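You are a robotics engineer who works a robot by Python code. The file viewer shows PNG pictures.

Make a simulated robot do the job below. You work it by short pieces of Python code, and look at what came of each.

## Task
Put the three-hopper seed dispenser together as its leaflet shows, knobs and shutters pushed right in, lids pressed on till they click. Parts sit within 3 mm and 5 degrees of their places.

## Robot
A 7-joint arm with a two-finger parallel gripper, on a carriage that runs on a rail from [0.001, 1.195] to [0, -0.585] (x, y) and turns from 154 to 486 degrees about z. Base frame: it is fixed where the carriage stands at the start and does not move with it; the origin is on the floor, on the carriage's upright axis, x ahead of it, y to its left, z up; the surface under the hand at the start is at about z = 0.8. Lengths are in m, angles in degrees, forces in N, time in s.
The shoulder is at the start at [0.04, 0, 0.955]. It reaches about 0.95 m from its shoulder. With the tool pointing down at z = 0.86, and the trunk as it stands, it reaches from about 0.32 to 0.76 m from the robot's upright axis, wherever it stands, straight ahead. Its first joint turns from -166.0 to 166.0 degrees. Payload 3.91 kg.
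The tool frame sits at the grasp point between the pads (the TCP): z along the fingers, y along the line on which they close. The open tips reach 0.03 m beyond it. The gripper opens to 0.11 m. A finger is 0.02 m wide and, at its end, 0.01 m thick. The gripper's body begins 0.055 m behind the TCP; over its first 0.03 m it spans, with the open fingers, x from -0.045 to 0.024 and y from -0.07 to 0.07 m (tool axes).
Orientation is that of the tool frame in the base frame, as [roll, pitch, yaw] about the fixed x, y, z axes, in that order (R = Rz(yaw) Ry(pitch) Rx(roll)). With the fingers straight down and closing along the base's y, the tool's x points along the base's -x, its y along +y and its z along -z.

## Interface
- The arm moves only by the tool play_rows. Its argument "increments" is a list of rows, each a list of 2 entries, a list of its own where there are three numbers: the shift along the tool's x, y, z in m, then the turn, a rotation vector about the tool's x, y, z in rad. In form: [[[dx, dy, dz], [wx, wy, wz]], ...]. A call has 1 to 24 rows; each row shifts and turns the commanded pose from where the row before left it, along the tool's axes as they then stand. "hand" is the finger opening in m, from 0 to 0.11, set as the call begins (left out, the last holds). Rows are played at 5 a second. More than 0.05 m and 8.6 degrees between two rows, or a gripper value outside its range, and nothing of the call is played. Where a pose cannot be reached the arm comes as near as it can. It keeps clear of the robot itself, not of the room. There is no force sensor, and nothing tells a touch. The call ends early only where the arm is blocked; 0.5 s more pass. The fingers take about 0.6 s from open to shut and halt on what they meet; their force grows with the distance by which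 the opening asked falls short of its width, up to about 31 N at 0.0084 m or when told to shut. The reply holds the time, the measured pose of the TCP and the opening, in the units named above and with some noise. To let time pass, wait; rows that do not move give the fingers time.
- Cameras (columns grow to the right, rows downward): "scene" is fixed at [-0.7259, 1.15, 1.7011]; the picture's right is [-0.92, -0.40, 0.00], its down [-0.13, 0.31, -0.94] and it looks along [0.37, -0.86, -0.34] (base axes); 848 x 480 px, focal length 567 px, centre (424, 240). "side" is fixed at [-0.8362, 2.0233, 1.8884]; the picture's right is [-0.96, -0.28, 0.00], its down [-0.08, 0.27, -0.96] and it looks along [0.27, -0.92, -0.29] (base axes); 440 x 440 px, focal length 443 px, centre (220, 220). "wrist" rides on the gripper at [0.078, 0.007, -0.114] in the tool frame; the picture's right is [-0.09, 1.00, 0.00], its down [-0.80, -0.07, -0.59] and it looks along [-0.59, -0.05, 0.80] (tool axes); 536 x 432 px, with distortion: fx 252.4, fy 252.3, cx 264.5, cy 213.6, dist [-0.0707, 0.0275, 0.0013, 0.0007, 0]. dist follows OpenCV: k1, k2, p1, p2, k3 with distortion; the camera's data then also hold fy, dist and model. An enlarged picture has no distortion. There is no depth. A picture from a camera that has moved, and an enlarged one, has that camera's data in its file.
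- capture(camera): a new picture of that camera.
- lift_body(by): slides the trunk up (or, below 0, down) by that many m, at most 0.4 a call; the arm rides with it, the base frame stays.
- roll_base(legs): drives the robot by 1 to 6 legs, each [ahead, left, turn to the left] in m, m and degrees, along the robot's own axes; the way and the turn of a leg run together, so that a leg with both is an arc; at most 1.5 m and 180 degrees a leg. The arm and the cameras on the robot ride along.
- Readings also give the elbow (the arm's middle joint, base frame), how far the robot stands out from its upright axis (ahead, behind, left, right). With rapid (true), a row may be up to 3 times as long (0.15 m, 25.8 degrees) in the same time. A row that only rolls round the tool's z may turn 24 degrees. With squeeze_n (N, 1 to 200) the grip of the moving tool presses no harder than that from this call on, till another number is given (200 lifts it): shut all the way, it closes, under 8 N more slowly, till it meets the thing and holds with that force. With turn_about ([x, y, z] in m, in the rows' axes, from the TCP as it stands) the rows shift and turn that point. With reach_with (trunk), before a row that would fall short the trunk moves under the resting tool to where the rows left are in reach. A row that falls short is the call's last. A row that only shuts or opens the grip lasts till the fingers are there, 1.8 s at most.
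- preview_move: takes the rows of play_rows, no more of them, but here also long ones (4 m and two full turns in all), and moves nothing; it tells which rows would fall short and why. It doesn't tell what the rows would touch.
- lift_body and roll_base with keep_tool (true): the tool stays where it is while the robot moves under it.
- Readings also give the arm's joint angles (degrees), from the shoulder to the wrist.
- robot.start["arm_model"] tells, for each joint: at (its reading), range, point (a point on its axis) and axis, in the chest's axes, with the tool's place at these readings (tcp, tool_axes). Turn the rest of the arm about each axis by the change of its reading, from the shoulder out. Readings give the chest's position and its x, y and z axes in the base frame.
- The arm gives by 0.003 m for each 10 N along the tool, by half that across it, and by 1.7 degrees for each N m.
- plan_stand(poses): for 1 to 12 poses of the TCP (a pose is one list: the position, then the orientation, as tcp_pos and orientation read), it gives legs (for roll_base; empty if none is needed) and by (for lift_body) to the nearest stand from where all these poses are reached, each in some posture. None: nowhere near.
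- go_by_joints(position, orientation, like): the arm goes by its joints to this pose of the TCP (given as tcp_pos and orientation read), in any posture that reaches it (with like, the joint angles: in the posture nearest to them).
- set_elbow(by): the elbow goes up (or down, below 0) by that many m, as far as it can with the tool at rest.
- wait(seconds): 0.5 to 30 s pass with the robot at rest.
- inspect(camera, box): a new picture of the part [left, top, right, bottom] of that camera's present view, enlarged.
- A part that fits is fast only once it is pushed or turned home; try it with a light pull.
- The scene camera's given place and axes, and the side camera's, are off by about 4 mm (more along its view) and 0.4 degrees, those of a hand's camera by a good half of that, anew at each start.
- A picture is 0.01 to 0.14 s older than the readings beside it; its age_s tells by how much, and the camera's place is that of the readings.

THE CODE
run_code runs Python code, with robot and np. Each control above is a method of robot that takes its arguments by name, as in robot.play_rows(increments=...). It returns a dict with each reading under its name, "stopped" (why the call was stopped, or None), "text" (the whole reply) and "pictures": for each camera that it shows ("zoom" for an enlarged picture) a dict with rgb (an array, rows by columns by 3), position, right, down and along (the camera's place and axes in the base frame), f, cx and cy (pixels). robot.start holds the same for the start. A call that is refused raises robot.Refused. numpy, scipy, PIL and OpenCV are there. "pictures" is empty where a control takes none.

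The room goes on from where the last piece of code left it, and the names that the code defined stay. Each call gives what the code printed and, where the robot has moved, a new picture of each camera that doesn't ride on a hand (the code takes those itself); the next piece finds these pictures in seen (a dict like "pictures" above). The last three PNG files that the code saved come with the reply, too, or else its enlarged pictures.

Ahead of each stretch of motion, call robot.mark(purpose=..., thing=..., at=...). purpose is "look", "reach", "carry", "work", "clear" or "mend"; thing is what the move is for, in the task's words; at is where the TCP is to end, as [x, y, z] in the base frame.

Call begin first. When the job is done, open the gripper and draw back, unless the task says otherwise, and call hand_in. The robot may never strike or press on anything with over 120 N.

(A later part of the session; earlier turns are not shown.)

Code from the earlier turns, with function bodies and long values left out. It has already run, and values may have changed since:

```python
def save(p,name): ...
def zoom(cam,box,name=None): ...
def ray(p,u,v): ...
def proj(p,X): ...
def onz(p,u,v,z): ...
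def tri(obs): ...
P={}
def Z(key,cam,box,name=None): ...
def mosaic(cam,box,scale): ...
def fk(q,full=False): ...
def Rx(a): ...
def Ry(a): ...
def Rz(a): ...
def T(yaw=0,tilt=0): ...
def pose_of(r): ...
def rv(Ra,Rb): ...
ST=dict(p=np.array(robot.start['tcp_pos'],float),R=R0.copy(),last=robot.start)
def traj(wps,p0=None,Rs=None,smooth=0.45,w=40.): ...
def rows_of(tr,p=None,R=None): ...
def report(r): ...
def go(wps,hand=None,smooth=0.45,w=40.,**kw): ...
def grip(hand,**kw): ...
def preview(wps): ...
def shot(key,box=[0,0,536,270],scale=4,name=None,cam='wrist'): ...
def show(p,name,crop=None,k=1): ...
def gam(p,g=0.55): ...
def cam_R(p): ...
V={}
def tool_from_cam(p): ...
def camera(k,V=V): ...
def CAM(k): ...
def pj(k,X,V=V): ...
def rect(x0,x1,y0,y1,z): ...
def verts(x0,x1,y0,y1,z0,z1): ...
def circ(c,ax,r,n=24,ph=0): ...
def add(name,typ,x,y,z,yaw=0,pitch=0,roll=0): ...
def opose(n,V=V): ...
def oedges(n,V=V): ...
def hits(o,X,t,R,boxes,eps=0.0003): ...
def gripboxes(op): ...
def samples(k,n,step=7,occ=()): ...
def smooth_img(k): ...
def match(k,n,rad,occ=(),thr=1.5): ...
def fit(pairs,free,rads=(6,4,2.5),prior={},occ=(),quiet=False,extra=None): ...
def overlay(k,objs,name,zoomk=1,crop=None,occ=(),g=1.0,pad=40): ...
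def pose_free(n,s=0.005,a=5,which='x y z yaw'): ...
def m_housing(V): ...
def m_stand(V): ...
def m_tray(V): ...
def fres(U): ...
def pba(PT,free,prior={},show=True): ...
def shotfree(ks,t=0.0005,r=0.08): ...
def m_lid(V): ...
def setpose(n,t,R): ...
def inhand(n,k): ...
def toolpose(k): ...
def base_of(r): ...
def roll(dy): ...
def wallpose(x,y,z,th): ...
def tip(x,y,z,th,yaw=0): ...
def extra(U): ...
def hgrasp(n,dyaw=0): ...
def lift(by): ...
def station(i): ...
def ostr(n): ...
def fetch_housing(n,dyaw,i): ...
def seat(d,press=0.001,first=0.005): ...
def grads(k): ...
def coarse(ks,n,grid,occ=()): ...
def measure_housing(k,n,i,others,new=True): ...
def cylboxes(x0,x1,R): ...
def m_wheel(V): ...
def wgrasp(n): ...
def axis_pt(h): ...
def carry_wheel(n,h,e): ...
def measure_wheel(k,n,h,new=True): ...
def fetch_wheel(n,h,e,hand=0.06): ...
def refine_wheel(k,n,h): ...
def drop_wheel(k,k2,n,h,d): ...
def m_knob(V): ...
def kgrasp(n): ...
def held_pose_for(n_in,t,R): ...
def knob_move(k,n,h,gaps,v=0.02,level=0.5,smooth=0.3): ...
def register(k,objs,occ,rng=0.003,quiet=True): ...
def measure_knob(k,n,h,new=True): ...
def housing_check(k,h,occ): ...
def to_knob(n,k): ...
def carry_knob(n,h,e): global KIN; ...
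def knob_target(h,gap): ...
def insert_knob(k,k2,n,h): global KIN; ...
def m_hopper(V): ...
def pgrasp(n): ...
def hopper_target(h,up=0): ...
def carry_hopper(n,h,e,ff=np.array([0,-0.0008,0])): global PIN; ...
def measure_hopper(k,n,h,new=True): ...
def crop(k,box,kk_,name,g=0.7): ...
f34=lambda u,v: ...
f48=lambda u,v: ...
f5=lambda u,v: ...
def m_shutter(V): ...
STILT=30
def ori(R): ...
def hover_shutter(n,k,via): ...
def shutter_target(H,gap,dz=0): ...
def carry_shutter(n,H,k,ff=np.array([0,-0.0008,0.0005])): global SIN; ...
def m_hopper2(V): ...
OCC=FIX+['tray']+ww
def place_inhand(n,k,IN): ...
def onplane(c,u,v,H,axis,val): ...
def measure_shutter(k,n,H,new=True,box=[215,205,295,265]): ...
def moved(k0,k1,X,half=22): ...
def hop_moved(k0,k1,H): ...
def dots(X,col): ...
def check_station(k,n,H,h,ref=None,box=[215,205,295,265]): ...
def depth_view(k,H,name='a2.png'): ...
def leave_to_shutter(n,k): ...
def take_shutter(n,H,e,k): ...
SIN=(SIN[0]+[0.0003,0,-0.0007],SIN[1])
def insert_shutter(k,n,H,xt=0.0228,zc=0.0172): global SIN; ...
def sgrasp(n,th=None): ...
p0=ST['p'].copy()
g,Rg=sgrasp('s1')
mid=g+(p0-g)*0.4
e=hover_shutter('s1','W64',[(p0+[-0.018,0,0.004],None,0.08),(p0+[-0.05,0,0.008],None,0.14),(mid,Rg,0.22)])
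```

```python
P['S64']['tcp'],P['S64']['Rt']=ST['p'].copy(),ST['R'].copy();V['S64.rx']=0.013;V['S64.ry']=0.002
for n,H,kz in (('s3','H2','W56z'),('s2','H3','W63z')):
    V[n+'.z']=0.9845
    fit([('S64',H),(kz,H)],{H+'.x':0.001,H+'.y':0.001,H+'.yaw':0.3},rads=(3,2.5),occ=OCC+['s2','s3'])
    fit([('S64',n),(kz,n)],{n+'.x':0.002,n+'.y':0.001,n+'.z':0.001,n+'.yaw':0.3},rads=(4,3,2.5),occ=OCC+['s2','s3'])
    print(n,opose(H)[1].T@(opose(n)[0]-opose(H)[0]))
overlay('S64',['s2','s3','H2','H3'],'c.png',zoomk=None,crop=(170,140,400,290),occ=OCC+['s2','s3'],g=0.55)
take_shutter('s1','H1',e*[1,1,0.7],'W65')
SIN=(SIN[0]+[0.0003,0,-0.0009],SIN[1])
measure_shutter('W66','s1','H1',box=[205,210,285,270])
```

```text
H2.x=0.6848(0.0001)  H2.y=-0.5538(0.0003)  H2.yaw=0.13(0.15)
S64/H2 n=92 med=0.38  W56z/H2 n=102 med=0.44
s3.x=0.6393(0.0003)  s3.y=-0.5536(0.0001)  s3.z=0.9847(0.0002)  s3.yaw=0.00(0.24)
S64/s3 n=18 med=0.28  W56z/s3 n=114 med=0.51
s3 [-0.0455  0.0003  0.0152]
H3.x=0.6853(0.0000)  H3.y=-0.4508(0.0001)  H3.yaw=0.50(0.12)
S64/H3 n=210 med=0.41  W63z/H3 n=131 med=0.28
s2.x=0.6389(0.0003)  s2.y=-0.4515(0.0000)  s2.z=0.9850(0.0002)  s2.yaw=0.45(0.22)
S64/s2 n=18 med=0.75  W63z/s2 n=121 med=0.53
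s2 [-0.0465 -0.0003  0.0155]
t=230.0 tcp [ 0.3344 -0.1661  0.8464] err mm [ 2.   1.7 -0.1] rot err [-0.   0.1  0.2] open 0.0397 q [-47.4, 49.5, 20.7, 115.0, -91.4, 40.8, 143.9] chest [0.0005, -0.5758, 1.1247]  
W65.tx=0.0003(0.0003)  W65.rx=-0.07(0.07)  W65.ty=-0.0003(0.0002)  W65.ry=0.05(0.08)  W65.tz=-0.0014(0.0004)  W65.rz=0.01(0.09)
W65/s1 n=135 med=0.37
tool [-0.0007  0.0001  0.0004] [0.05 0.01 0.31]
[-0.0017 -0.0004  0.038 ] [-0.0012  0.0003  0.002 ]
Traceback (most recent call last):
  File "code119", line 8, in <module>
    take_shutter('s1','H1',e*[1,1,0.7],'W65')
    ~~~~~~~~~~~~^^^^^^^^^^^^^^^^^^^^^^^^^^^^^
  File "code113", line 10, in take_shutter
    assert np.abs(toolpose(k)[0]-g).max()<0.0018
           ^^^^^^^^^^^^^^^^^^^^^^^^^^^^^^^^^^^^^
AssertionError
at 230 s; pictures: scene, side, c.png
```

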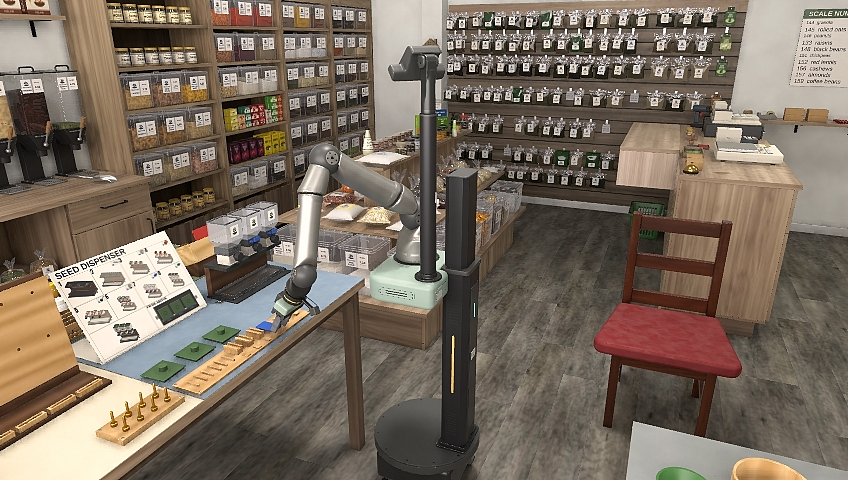

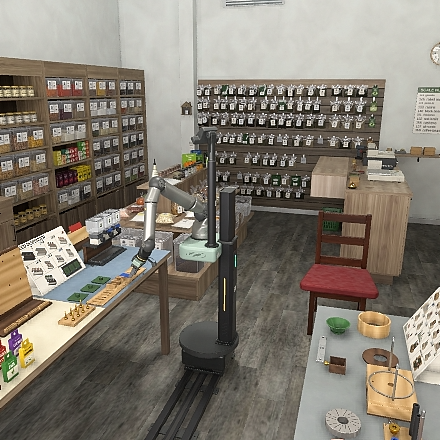

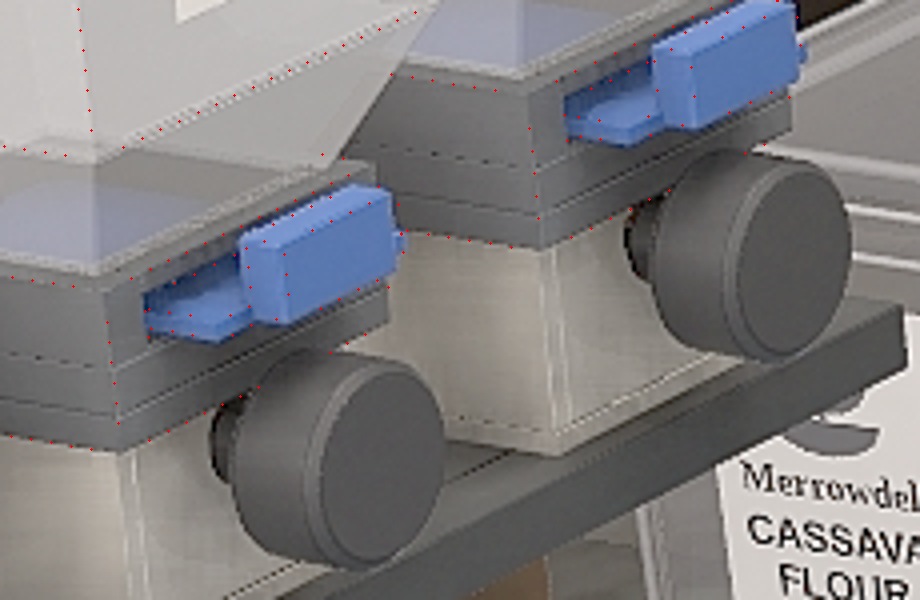

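```python
go([(ST['p']+[0.001,0,-0.002],None,0.015)],smooth=0.1)
shot('W65',[60,0,480,260],4);register('W65',['s1'],['s1']);print(inhand('s1','W65')[0])
assert 0.0335<inhand('s1','W65')[0][2]<0.0372
carry_shutter('s1','H1','W65',ff=np.array([0,-0.0013,-0.0003]))
SIN=(SIN[0]+[0.0003,0,-0.0009],SIN[1])
measure_shutter('W66','s1','H1',box=[205,210,285,270])
```

```text
t=230.7 tcp [ 0.3335 -0.1661  0.8435] err mm [ 0.1  1.7 -1. ] rot err [-0.   0.1  0.1] open 0.0397 q [-47.4, 49.9, 20.6, 114.7, -91.7, 40.7, 144.1] chest [0.0004, -0.5757, 1.1247]  
W65.tx=-0.0011(0.0003)  W65.rx=-0.08(0.07)  W65.ty=-0.0018(0.0002)  W65.ry=0.01(0.08)  W65.tz=-0.0006(0.0004)  W65.rz=0.00(0.09)
W65/s1 n=136 med=0.49
tool [-0.0011  0.0003 -0.0001] [0.12 0.16 0.23]
[-0.0025 -0.0007  0.0355]
t=231.3 tcp [ 0.3335 -0.1661  0.8434] err mm [ 0.1  1.7 -1.1] rot err [-0.   0.1  0.2] open 0.0269 q [-47.4, 50.0, 20.6, 114.7, -91.8, 40.7, 144.1] chest [0.0004, -0.5757, 1.1247]  
t=234.5 tcp [ 0.5559 -0.3468  1.0141] err mm [ 1.3  1.5 -0.5] rot err [ 0.26 -0.3   0.2 ] open 0.0269 q [-9.6, 29.7, 23.4, 112.3, -66.6, 26.5, 84.7] chest [0.0002, -0.5755, 1.1241]  
W66.tx=0.0003(0.0002)  W66.rx=0.18(0.04)  W66.ty=0.0000(0.0002)  W66.ry=0.03(0.03)  W66.tz=-0.0015(0.0001)  W66.rz=-0.03(0.01)
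W66/stand n=348 med=0.66  W66/hA n=68 med=0.39  W66/hB n=39 med=0.54  W66/hC n=9 med=1.25  W66/k1 n=22 med=1.58  W66/k2 n=83 med=0.90  W66/k3 n=91 med=1.04  W66/H1 n=46 med=0.74  W66/H2 n=118 med=0.41  W66/H3 n=83 med=0.44  W66/s2 n=67 med=1.14  W66/s3 n=70 med=1.15
tool [0.0004 0.0011 0.0005] [ 0.36 -0.09  0.31]
S66.rx=0.0112(0.0019)  S66.ry=-0.0001(0.0020)
S66/hA n=20 med=0.70  S66/hB n=10 med=0.63  S66/hC n=29 med=0.42  S66/H1 n=257 med=0.48  S66/H2 n=5 med=0.39  S66/H3 n=83 med=0.60  S66/k1 n=83 med=0.48  S66/k2 n=23 med=0.42  S66/k3 n=82 med=0.52
s1.x=0.5734(0.0003)  s1.y=-0.3469(0.0001)  s1.z=0.9867(0.0002)  s1.yaw=0.84(0.11)  s1.pitch=-0.06(0.06)  s1.roll=0.37(0.10)
W66z/s1 n=120 med=0.60  S66/s1 n=36 med=0.27
inhand [-0.0017 -0.0002  0.0338] s1: 0.5734 -0.3469 0.9867  r0.37 p-0.06 y0.84
tip [-0.0424  0.0002  0.0188] rear [-0.1117 -0.0001  0.0188]
at 235 s; pictures: scene, side, b.png, a.png
```

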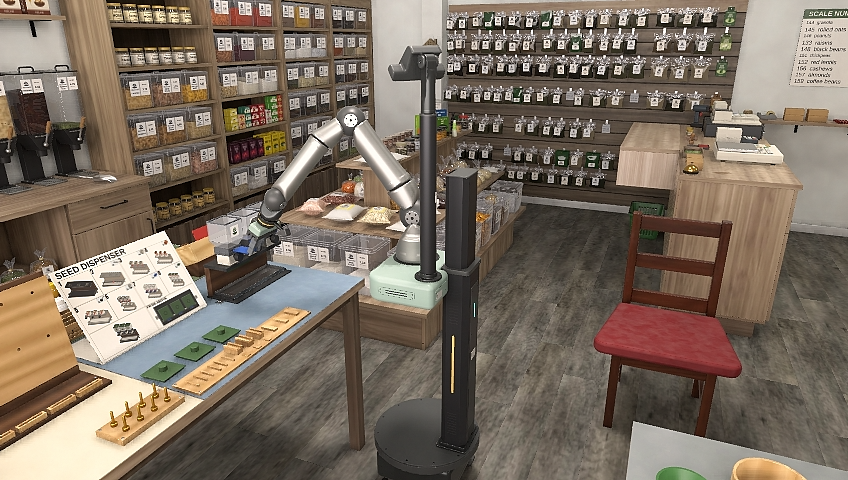

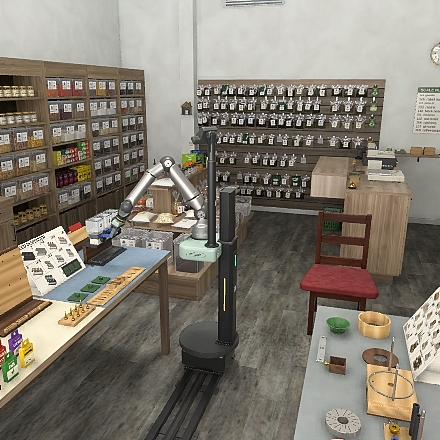

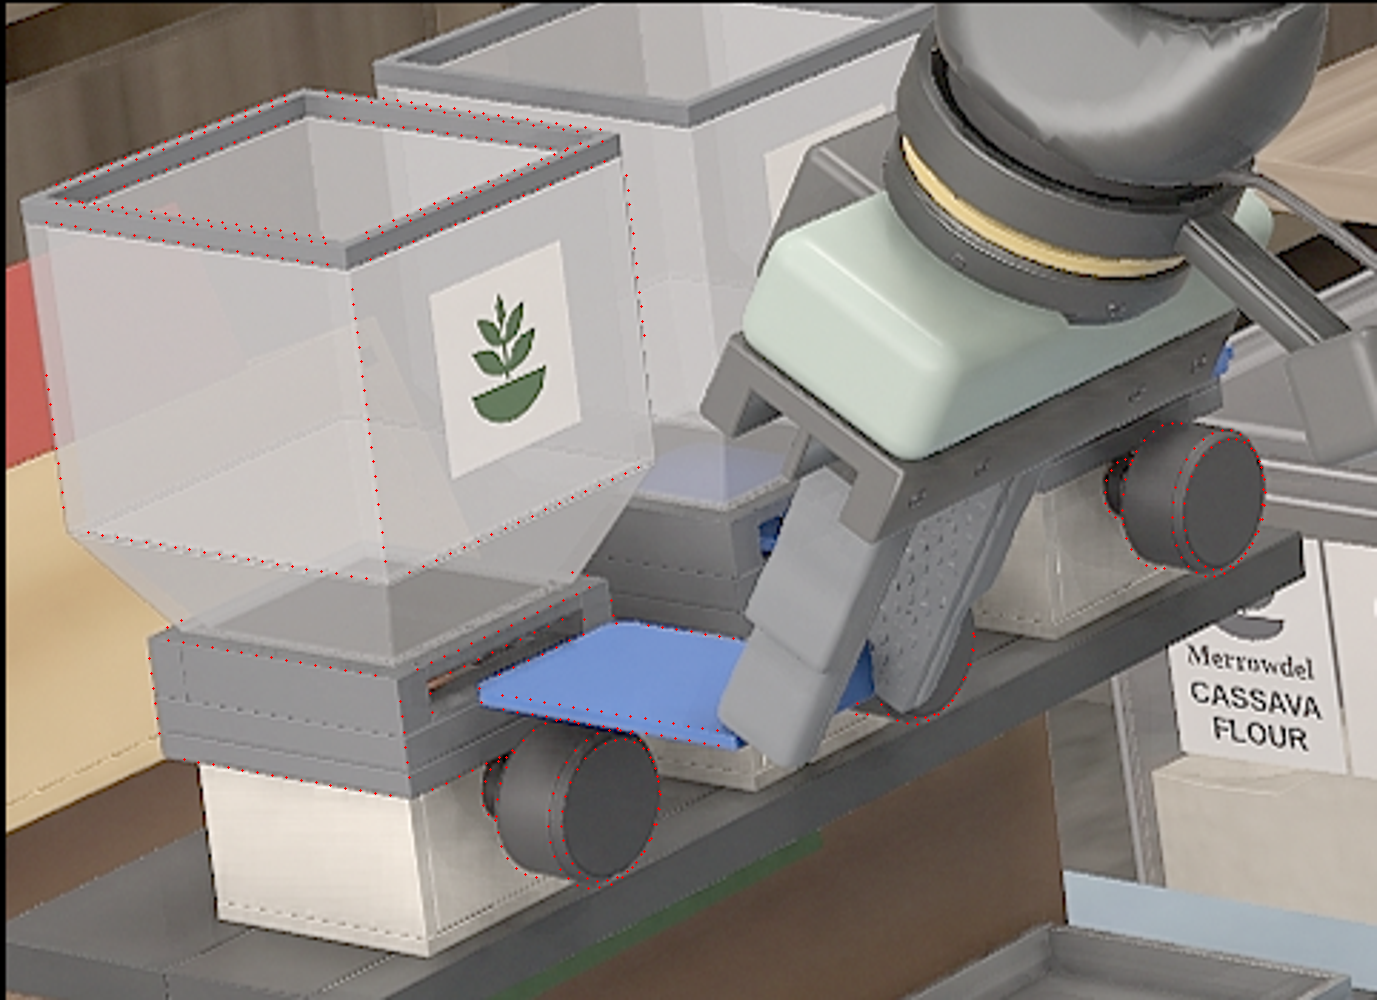

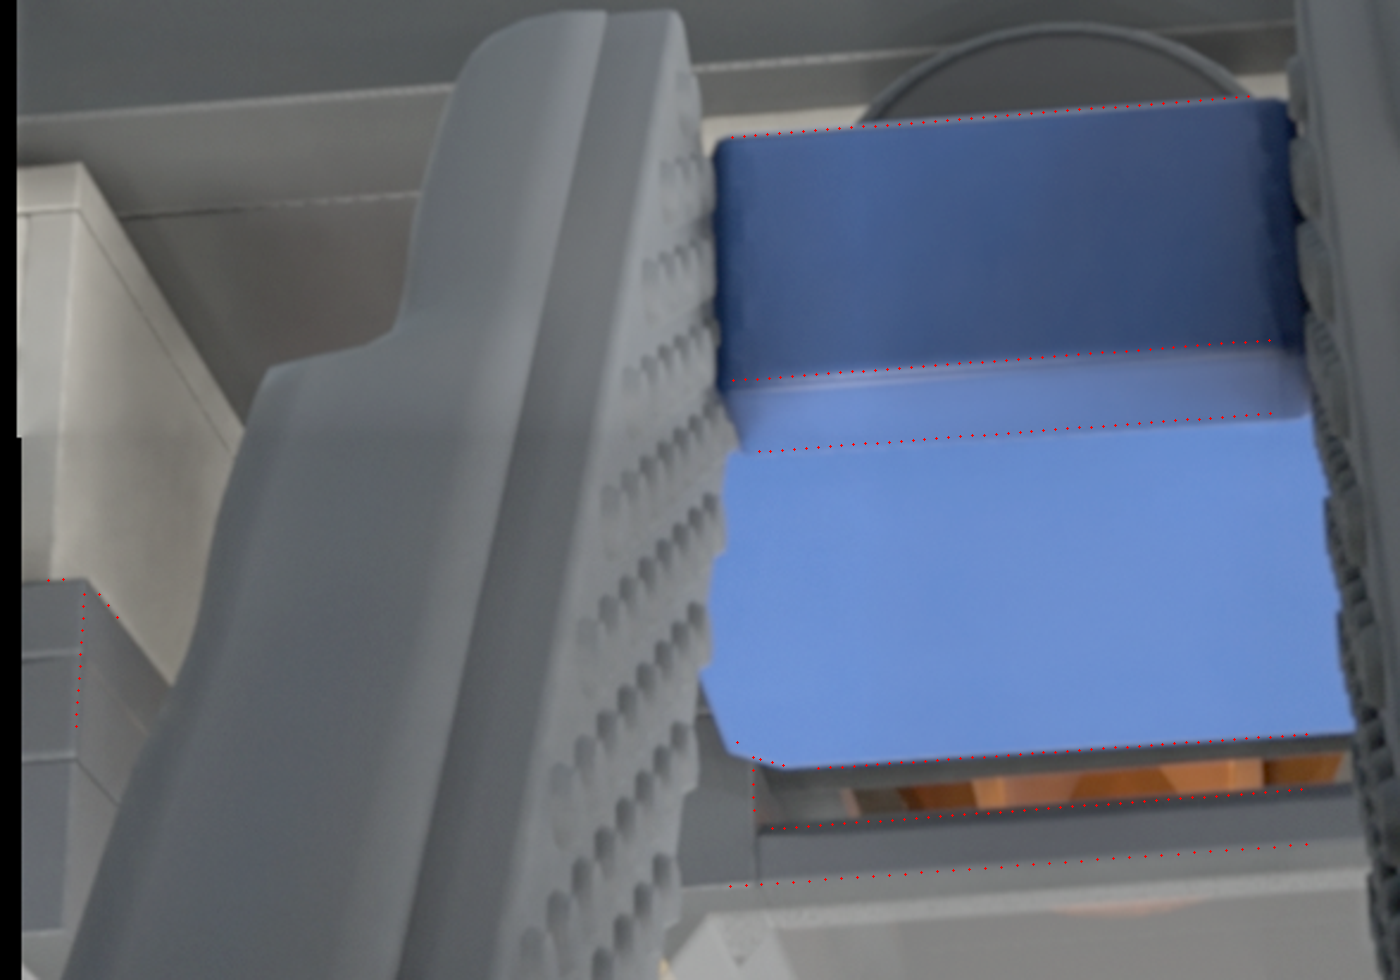

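```python
insert_shutter('W66','s1','H1',xt=0.0238,zc=0.0172)
measure_shutter('W67','s1','H1',box=[205,210,285,270])
hop_moved('S66','S67','H1')
depth_view('W67','H1','c.png')
```

```text
t=238.3 tcp [ 0.6201 -0.3443  1.0135] err mm [-0.6  3.1  0.5] rot err [ 0.08 -0.03  0.15] open 0.0269 q [-6.8, 37.2, 25.2, 99.8, -60.9, 30.6, 73.4] chest [0.0002, -0.5754, 1.1241]  
W67.tx=-0.0008(0.0001)  W67.rx=-0.00(0.03)  W67.ty=-0.0013(0.0001)  W67.ry=-0.02(0.02)  W67.tz=-0.0002(0.0001)  W67.rz=-0.03(0.01)
W67/stand n=271 med=0.49  W67/hA n=73 med=0.25  W67/hB n=70 med=0.62  W67/hC n=43 med=0.47  W67/k1 n=131 med=0.76  W67/k2 n=122 med=1.05  W67/k3 n=35 med=1.16  W67/H1 n=66 med=0.86  W67/H2 n=134 med=0.54  W67/H3 n=248 med=0.96  W67/s2 n=80 med=1.48  W67/s3 n=11 med=2.07
tool [-0.0011  0.0015 -0.0001] [0.06 0.01 0.11]
S67.rx=0.0071(0.0018)  S67.ry=-0.0013(0.0019)
S67/hA n=20 med=0.45  S67/hB n=21 med=0.52  S67/hC n=28 med=0.15  S67/H1 n=194 med=0.57  S67/H2 n=35 med=0.26  S67/H3 n=56 med=0.74  S67/k1 n=81 med=0.38  S67/k2 n=83 med=0.40  S67/k3 n=84 med=0.51  S67/s2 n=19 med=0.70  S67/s3 n=12 med=0.40
s1.x=0.6375(0.0004)  s1.y=-0.3460(0.0001)  s1.z=0.9846(0.0003)  s1.yaw=0.43(0.11)  s1.pitch=0.51(0.37)  s1.roll=-0.16(0.11)
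W67z/s1 n=60 med=0.27  S67/s1 n=6 med=0.32
inhand [-0.0013 -0.0002  0.0335] s1: 0.6375 -0.3460 0.9846  r-0.16 p0.51 y0.43
tip [0.0218 0.     0.0161] rear [-0.0476  0.0002  0.0167]
H1 moved mm (right,down): rim corner, collar corner, housing foot [(-0.04, -0.07, 0.994), (-0.61, 0.89, 0.663), (-0.05, -0.06, 0.977)]
tip line and wall top as heights on the back wall [(np.float64(0.0172), np.float64(0.026)), (np.float64(0.0172), np.float64(0.026)), (np.float64(0.0173), np.float64(0.026))] view slope 0.39107102384498227
at 238 s; pictures: scene, side, b.png, a.png, c.png
```

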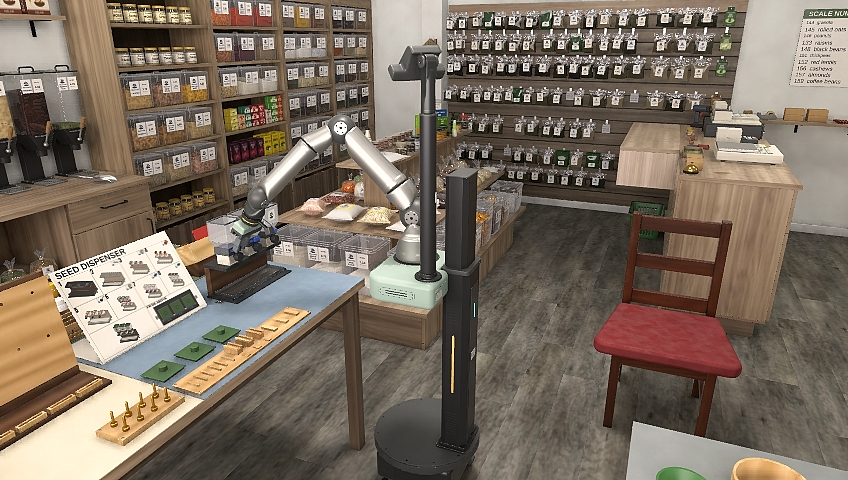

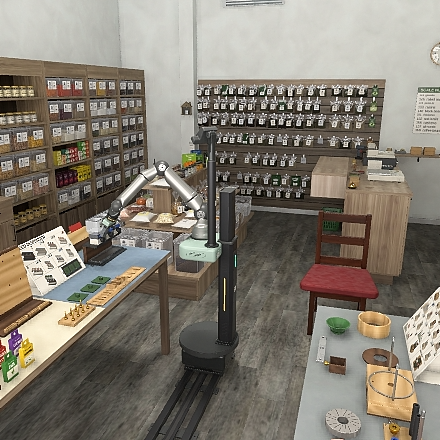

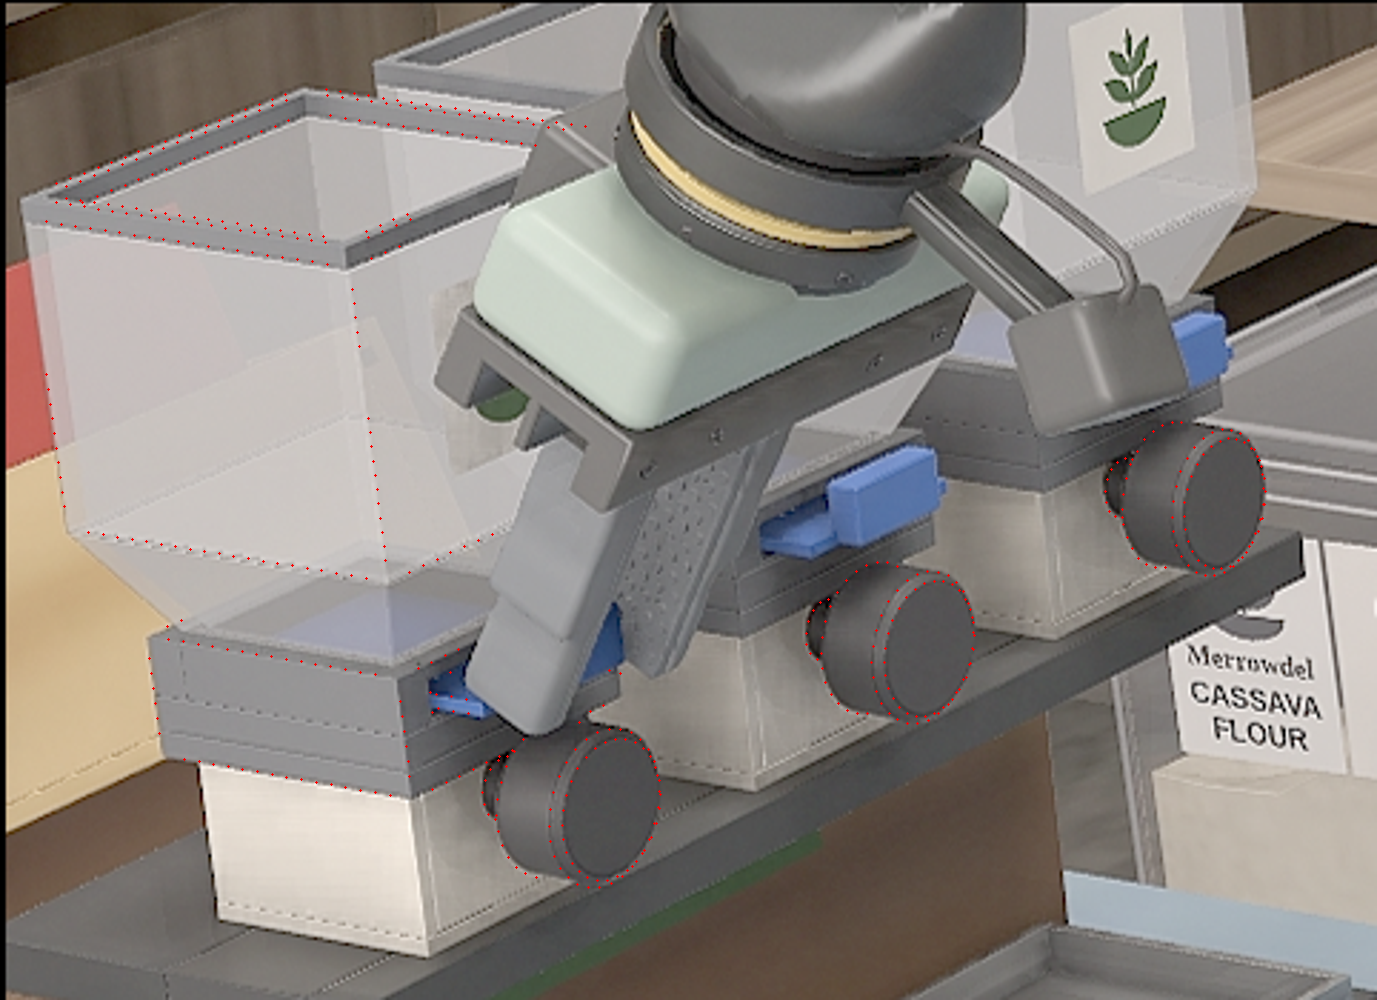

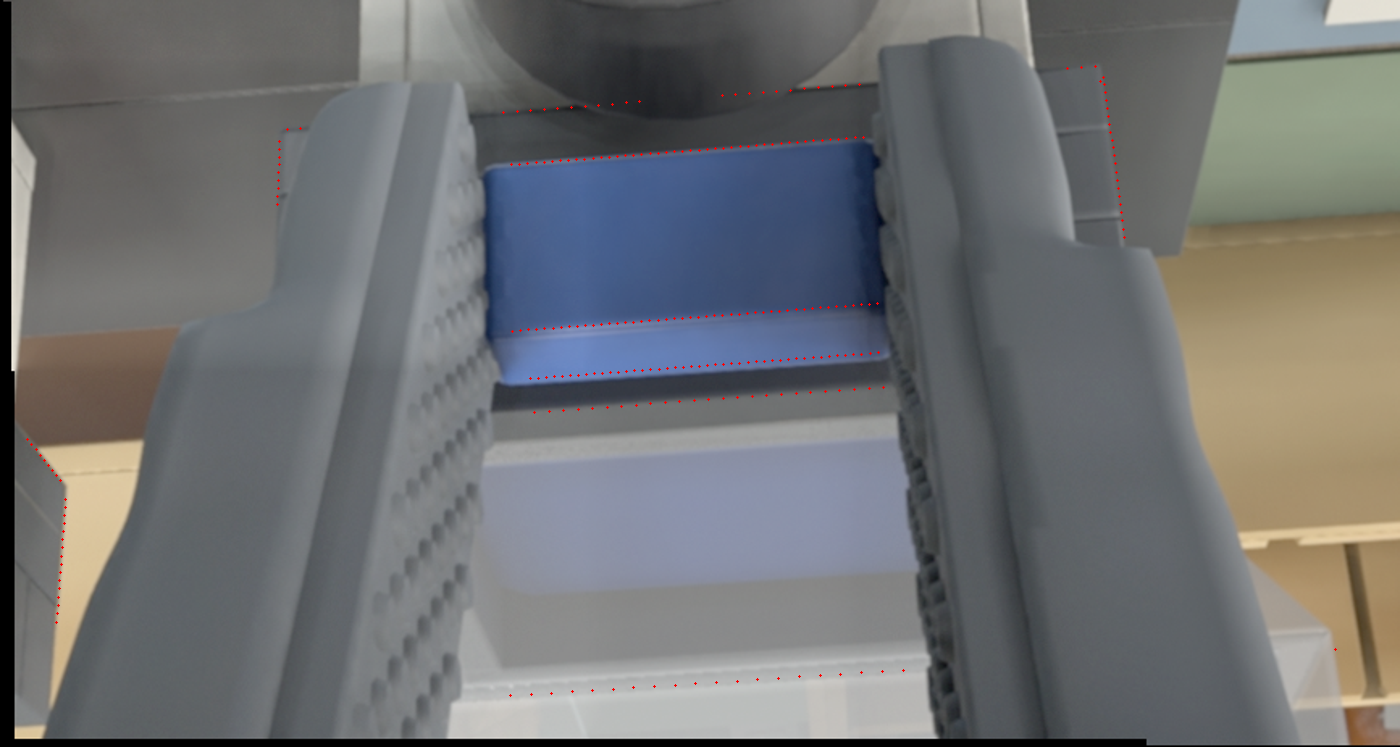

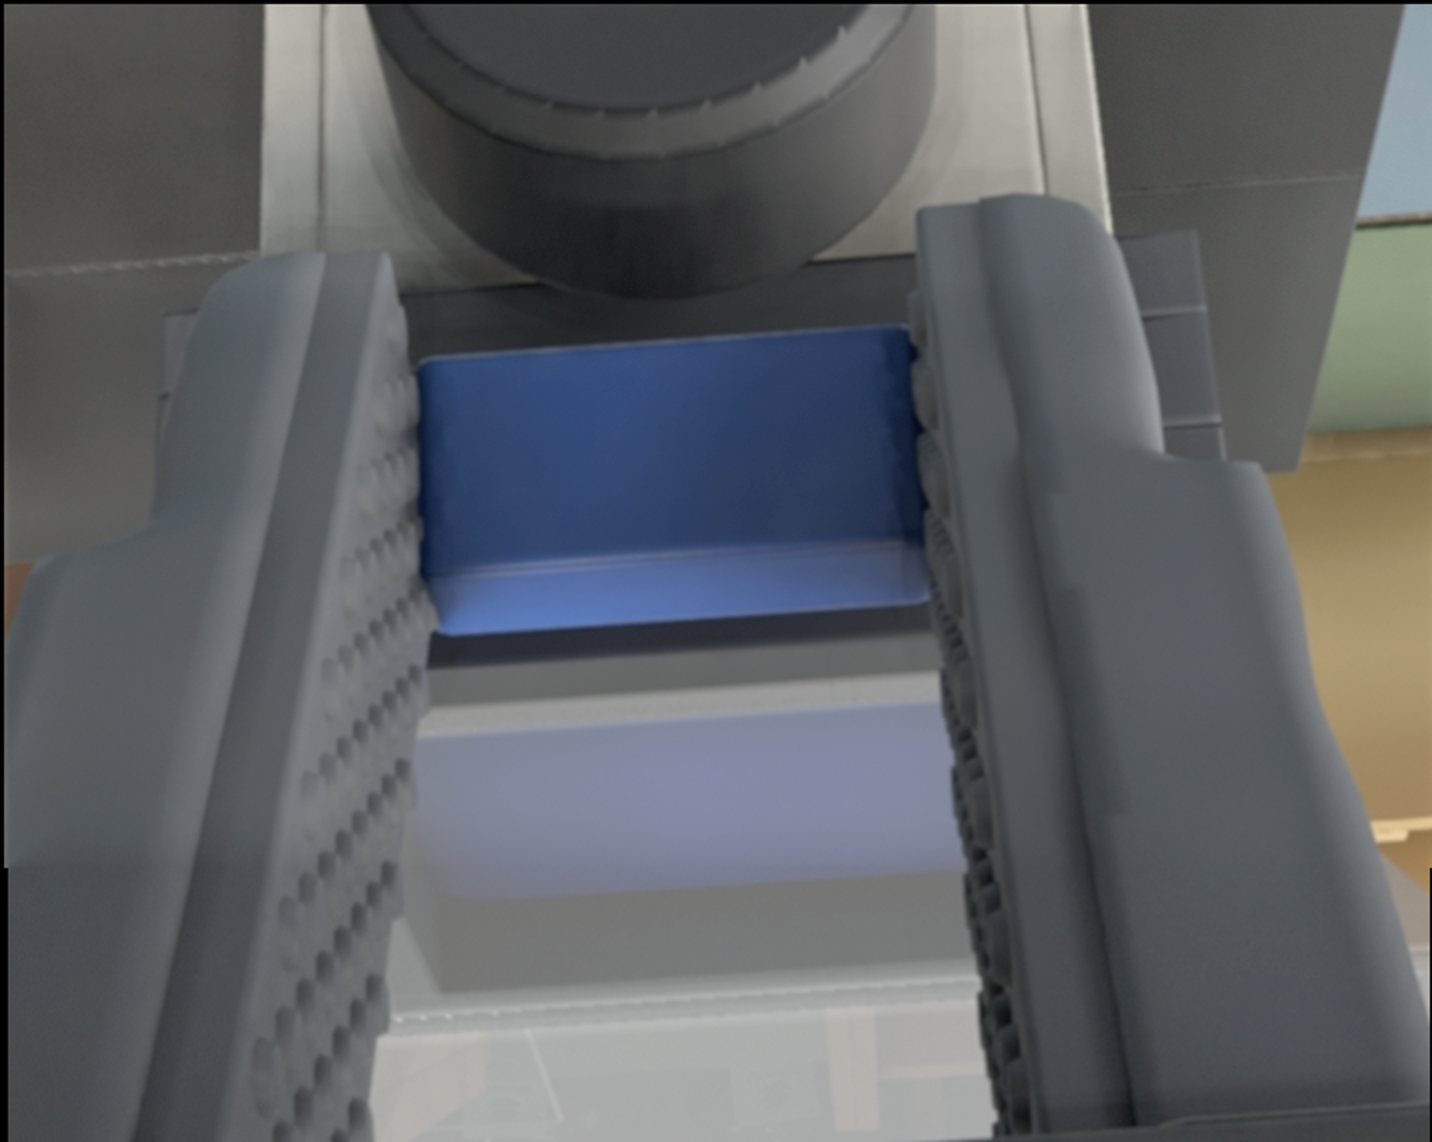

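```python
go([(ST['p']+[0.0024,0,0.0006],None,0.006)],smooth=0.2)
measure_shutter('W68','s1','H1',box=[205,210,285,270])
hop_moved('S67','S68','H1')
depth_view('W68','H1','c.png')
```

```text
t=239.4 tcp [ 0.6241 -0.3459  1.0126] err mm [ 1.   1.5 -1. ] rot err [-0.    0.07  0.1 ] open 0.0269 q [-6.6, 37.5, 25.5, 99.2, -60.5, 31.0, 72.7] chest [0.0001, -0.5755, 1.1241]  
W68.tx=-0.0000(0.0001)  W68.rx=0.07(0.03)  W68.ty=-0.0008(0.0001)  W68.ry=0.01(0.03)  W68.tz=-0.0006(0.0001)  W68.rz=0.00(0.01)
W68/stand n=256 med=0.39  W68/hA n=77 med=0.26  W68/hB n=75 med=0.77  W68/hC n=45 med=1.79  W68/k1 n=57 med=1.48  W68/k2 n=123 med=1.09  W68/k3 n=30 med=1.09  W68/H1 n=60 med=0.78  W68/H2 n=127 med=0.52  W68/H3 n=248 med=0.71  W68/s2 n=84 med=1.27  W68/s3 n=13 med=2.32
tool [-0.0008  0.0016 -0.    ] [0.05 0.13 0.08]
S68.rx=0.0007(0.0019)  S68.ry=0.0026(0.0022)
S68/hA n=20 med=0.15  S68/hB n=21 med=0.35  S68/hC n=29 med=0.36  S68/H1 n=177 med=0.74  S68/H2 n=37 med=0.43  S68/H3 n=51 med=0.76  S68/k1 n=80 med=0.87  S68/k2 n=83 med=0.53  S68/k3 n=85 med=0.48  S68/s2 n=19 med=0.92  S68/s3 n=12 med=0.63
s1.x=0.6399(0.0005)  s1.y=-0.3459(0.0001)  s1.z=0.9853(0.0003)  s1.yaw=0.43(0.11)  s1.pitch=0.77(0.39)  s1.roll=-0.20(0.11)
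W68z/s1 n=60 med=0.37  S68/s1 n=4 med=0.55
inhand [-0.0012 -0.0002  0.0333] s1: 0.6399 -0.3459 0.9853  r-0.20 p0.77 y0.43
tip [0.0242 0.0001 0.0164] rear [-0.0452  0.0002  0.0173]
H1 moved mm (right,down): rim corner, collar corner, housing foot [(0.12, -1.67, 0.924), (-0.91, -0.78, 0.747), (0.0, -0.14, 0.929)]
tip line and wall top as heights on the back wall [(np.float64(0.0187), np.float64(0.0252)), (np.float64(0.0187), np.float64(0.0252)), (np.float64(0.0187), np.float64(0.0253))] view slope 0.4003855974165363
at 239 s; pictures: scene, side, b.png, a.png, c.png
```

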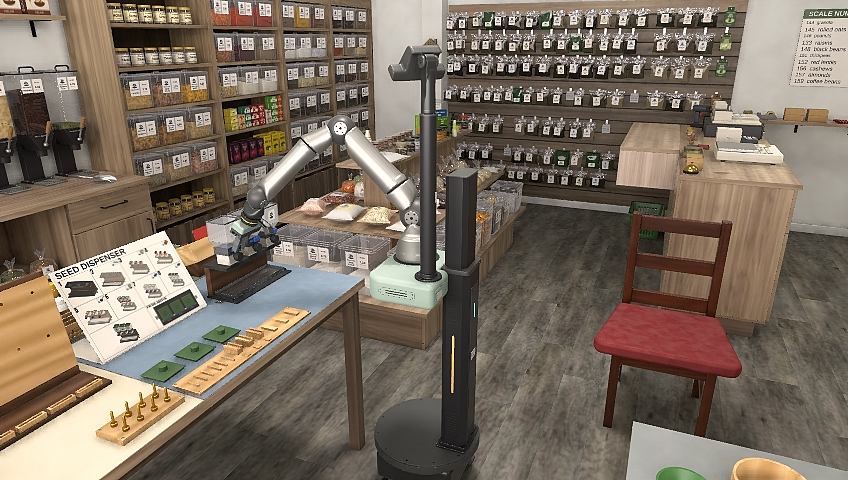

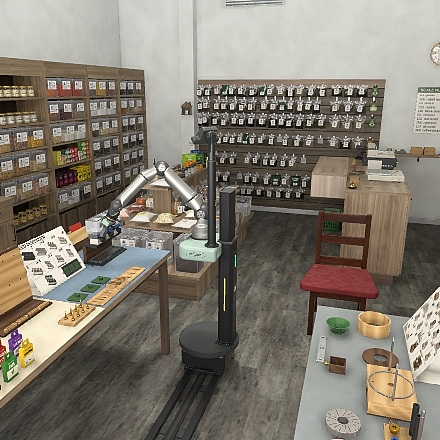

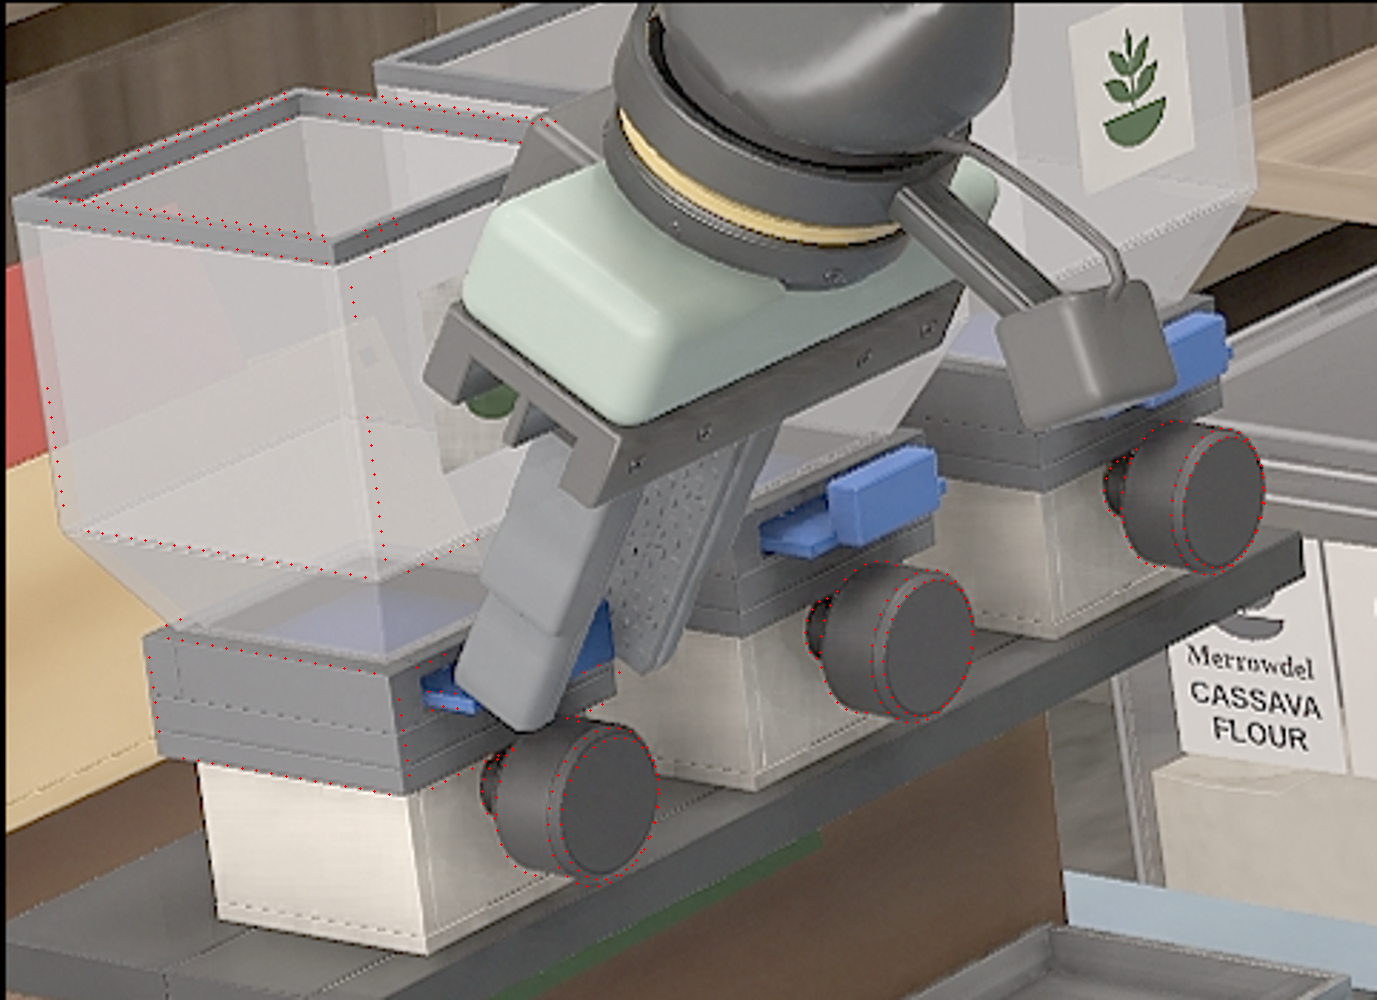

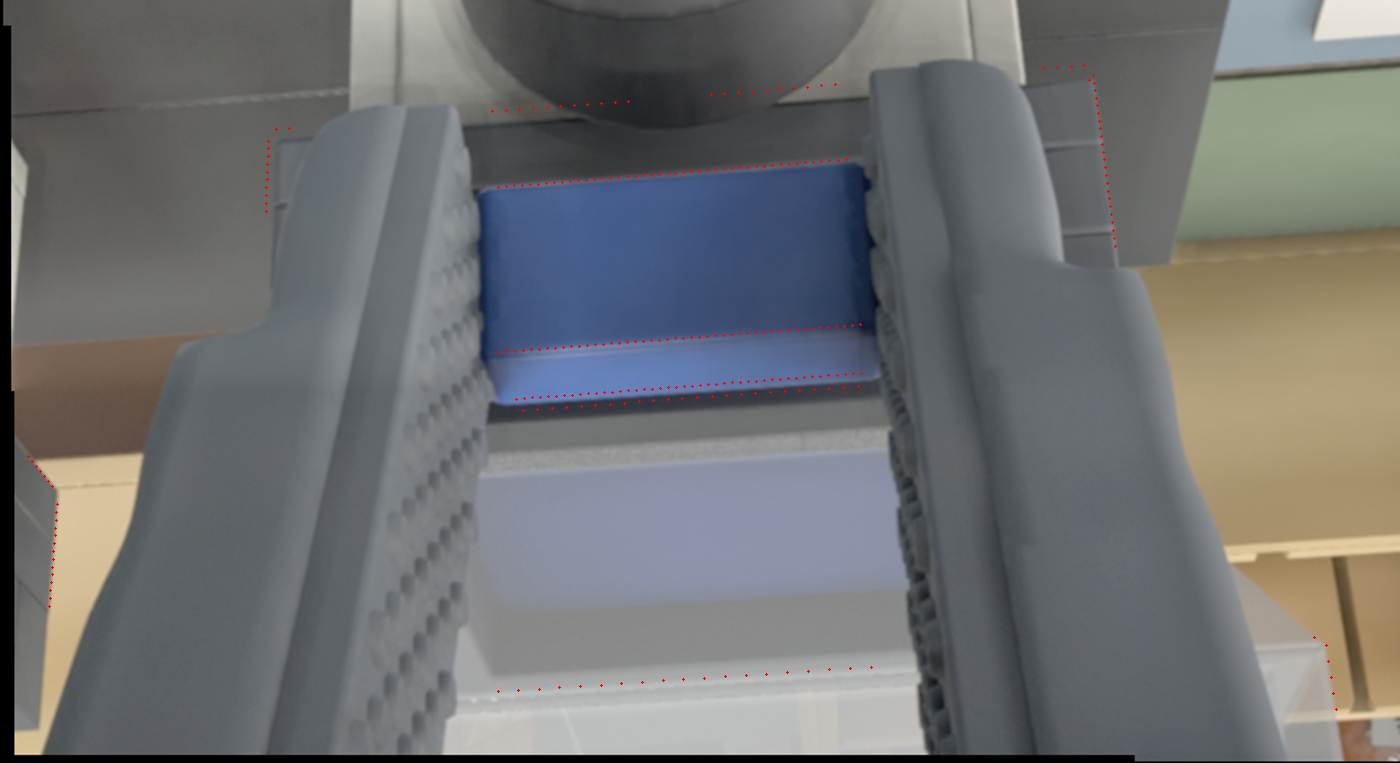

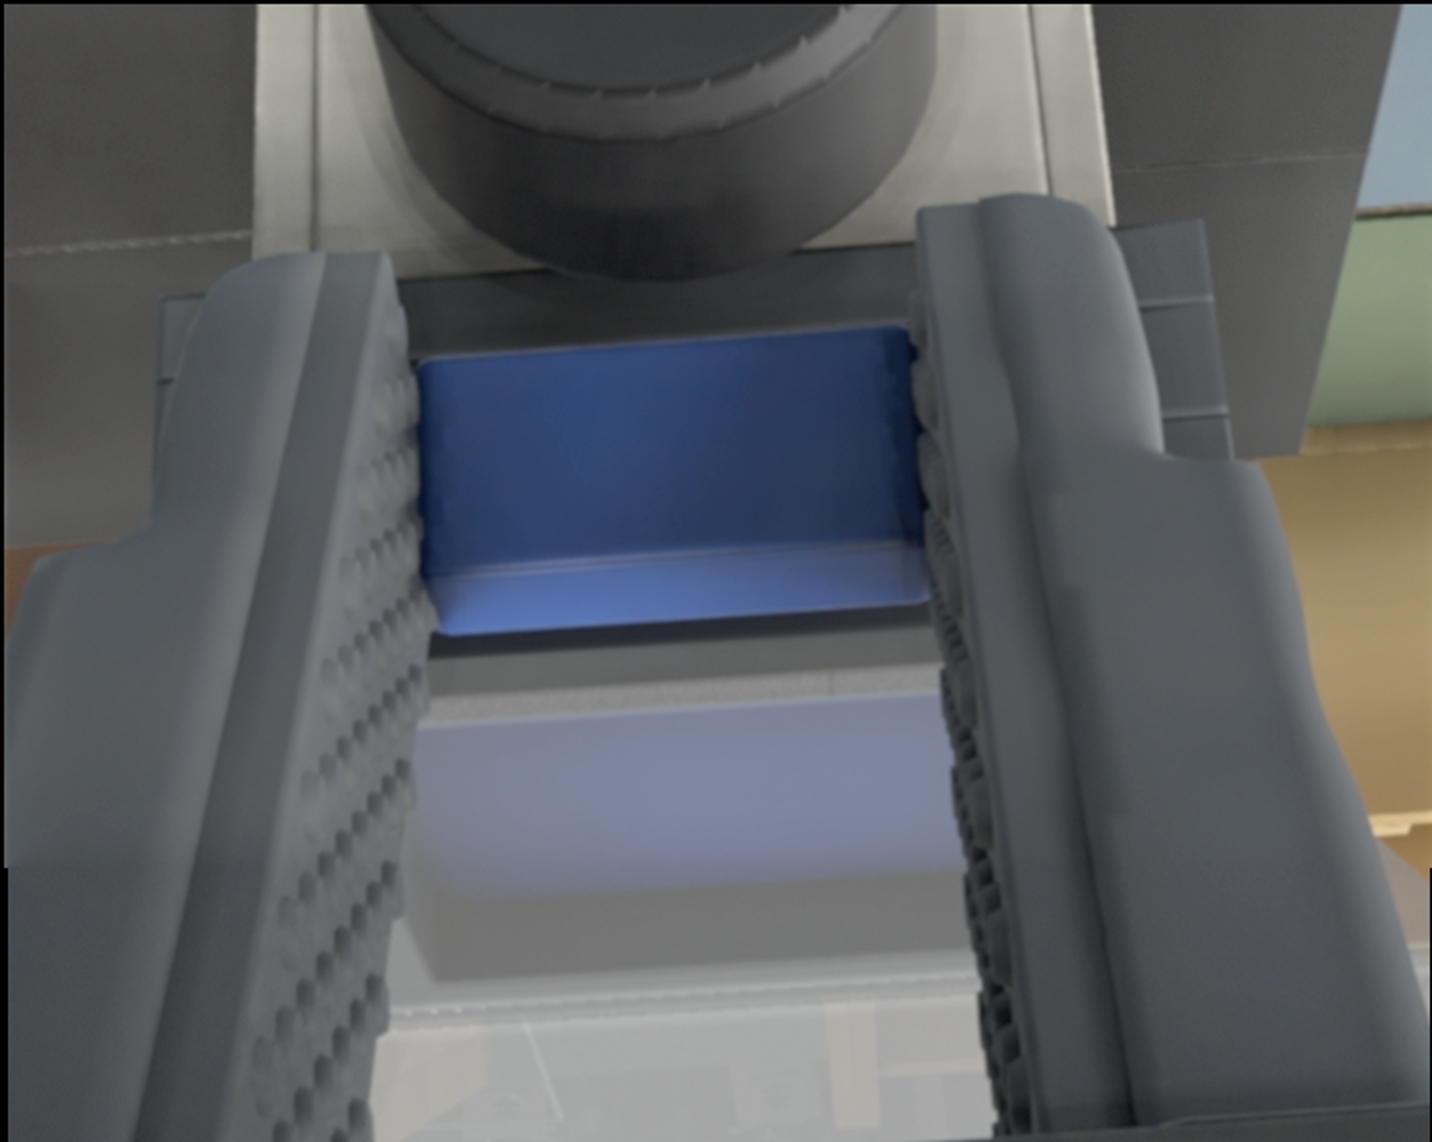

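```python
robot.mark(purpose='clear',thing='shutter',at=(ST['p']-0.03*ST['R'][:,2]).tolist())
grip(0.052)
go([(ST['p']-0.03*ST['R'][:,2]+[-0.005,0,0],None,0.07)],smooth=0.3)
check_station('W69','s1','H1','hC','S66',box=[205,210,285,270])
depth_view('W69','H1','c.png')
```

```text
t=240.0 tcp [ 0.6238 -0.3454  1.0134] err mm [ 0.7  2.  -0.2] rot err [0.08 0.07 0.05] open 0.0518 q [-6.5, 37.7, 25.6, 98.9, -60.3, 31.2, 72.4] chest [0.0002, -0.5754, 1.1241]  
t=241.2 tcp [ 0.6022 -0.346   1.0388] err mm [-0.9  1.4 -0.8] rot err [ 0.08 -0.03  0.15] open 0.0518 q [-5.8, 32.9, 27.0, 102.6, -58.1, 31.8, 71.9] chest [0.0003, -0.5754, 1.124]  
W69.tx=-0.0003(0.0001)  W69.rx=0.07(0.03)  W69.ty=-0.0003(0.0001)  W69.ry=-0.12(0.03)  W69.tz=-0.0008(0.0001)  W69.rz=-0.11(0.01)
W69/stand n=283 med=0.46  W69/hA n=60 med=0.30  W69/hB n=61 med=0.55  W69/k2 n=107 med=1.09  W69/k3 n=80 med=0.63  W69/H2 n=197 med=0.37  W69/H3 n=191 med=0.35  W69/s2 n=76 med=0.80  W69/s3 n=60 med=1.22
tool [-0.002   0.0012 -0.0001] [0.1  0.04 0.12]
H1.x=0.6846(0.0001)  H1.y=-0.3456(0.0001)  H1.z=0.9694(0.0001)  H1.pitch=-0.04(0.09)  H1.roll=0.06(0.11)  H1.yaw=0.07(0.18)
W69z/H1 n=182 med=0.43  S69/H1 n=188 med=0.39
coarse {'s1.x': 0.0003}
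s1.x=0.6382(0.0002)  s1.y=-0.3461(0.0001)  s1.yaw=0.94(0.23)  s1.z=0.9845(0.0002)
W69z/s1 n=98 med=0.47  S69/s1 n=20 med=0.40
shutter rear in hopper [-0.0463 -0.0003  0.0151]
H1 moved mm (right,down): rim corner, collar corner, housing foot [(0.3, -0.07, 0.963), (-0.18, 0.83, 0.807), (-0.11, 0.09, 0.948)]
tip line and wall top as heights on the back wall [(np.float64(0.0178), np.float64(0.0249)), (np.float64(0.0176), np.float64(0.0249)), (np.float64(0.0176), np.float64(0.0249))] view slope 0.47513794392858755
at 241 s; pictures: scene, side, b.png, a.png, c.png
```

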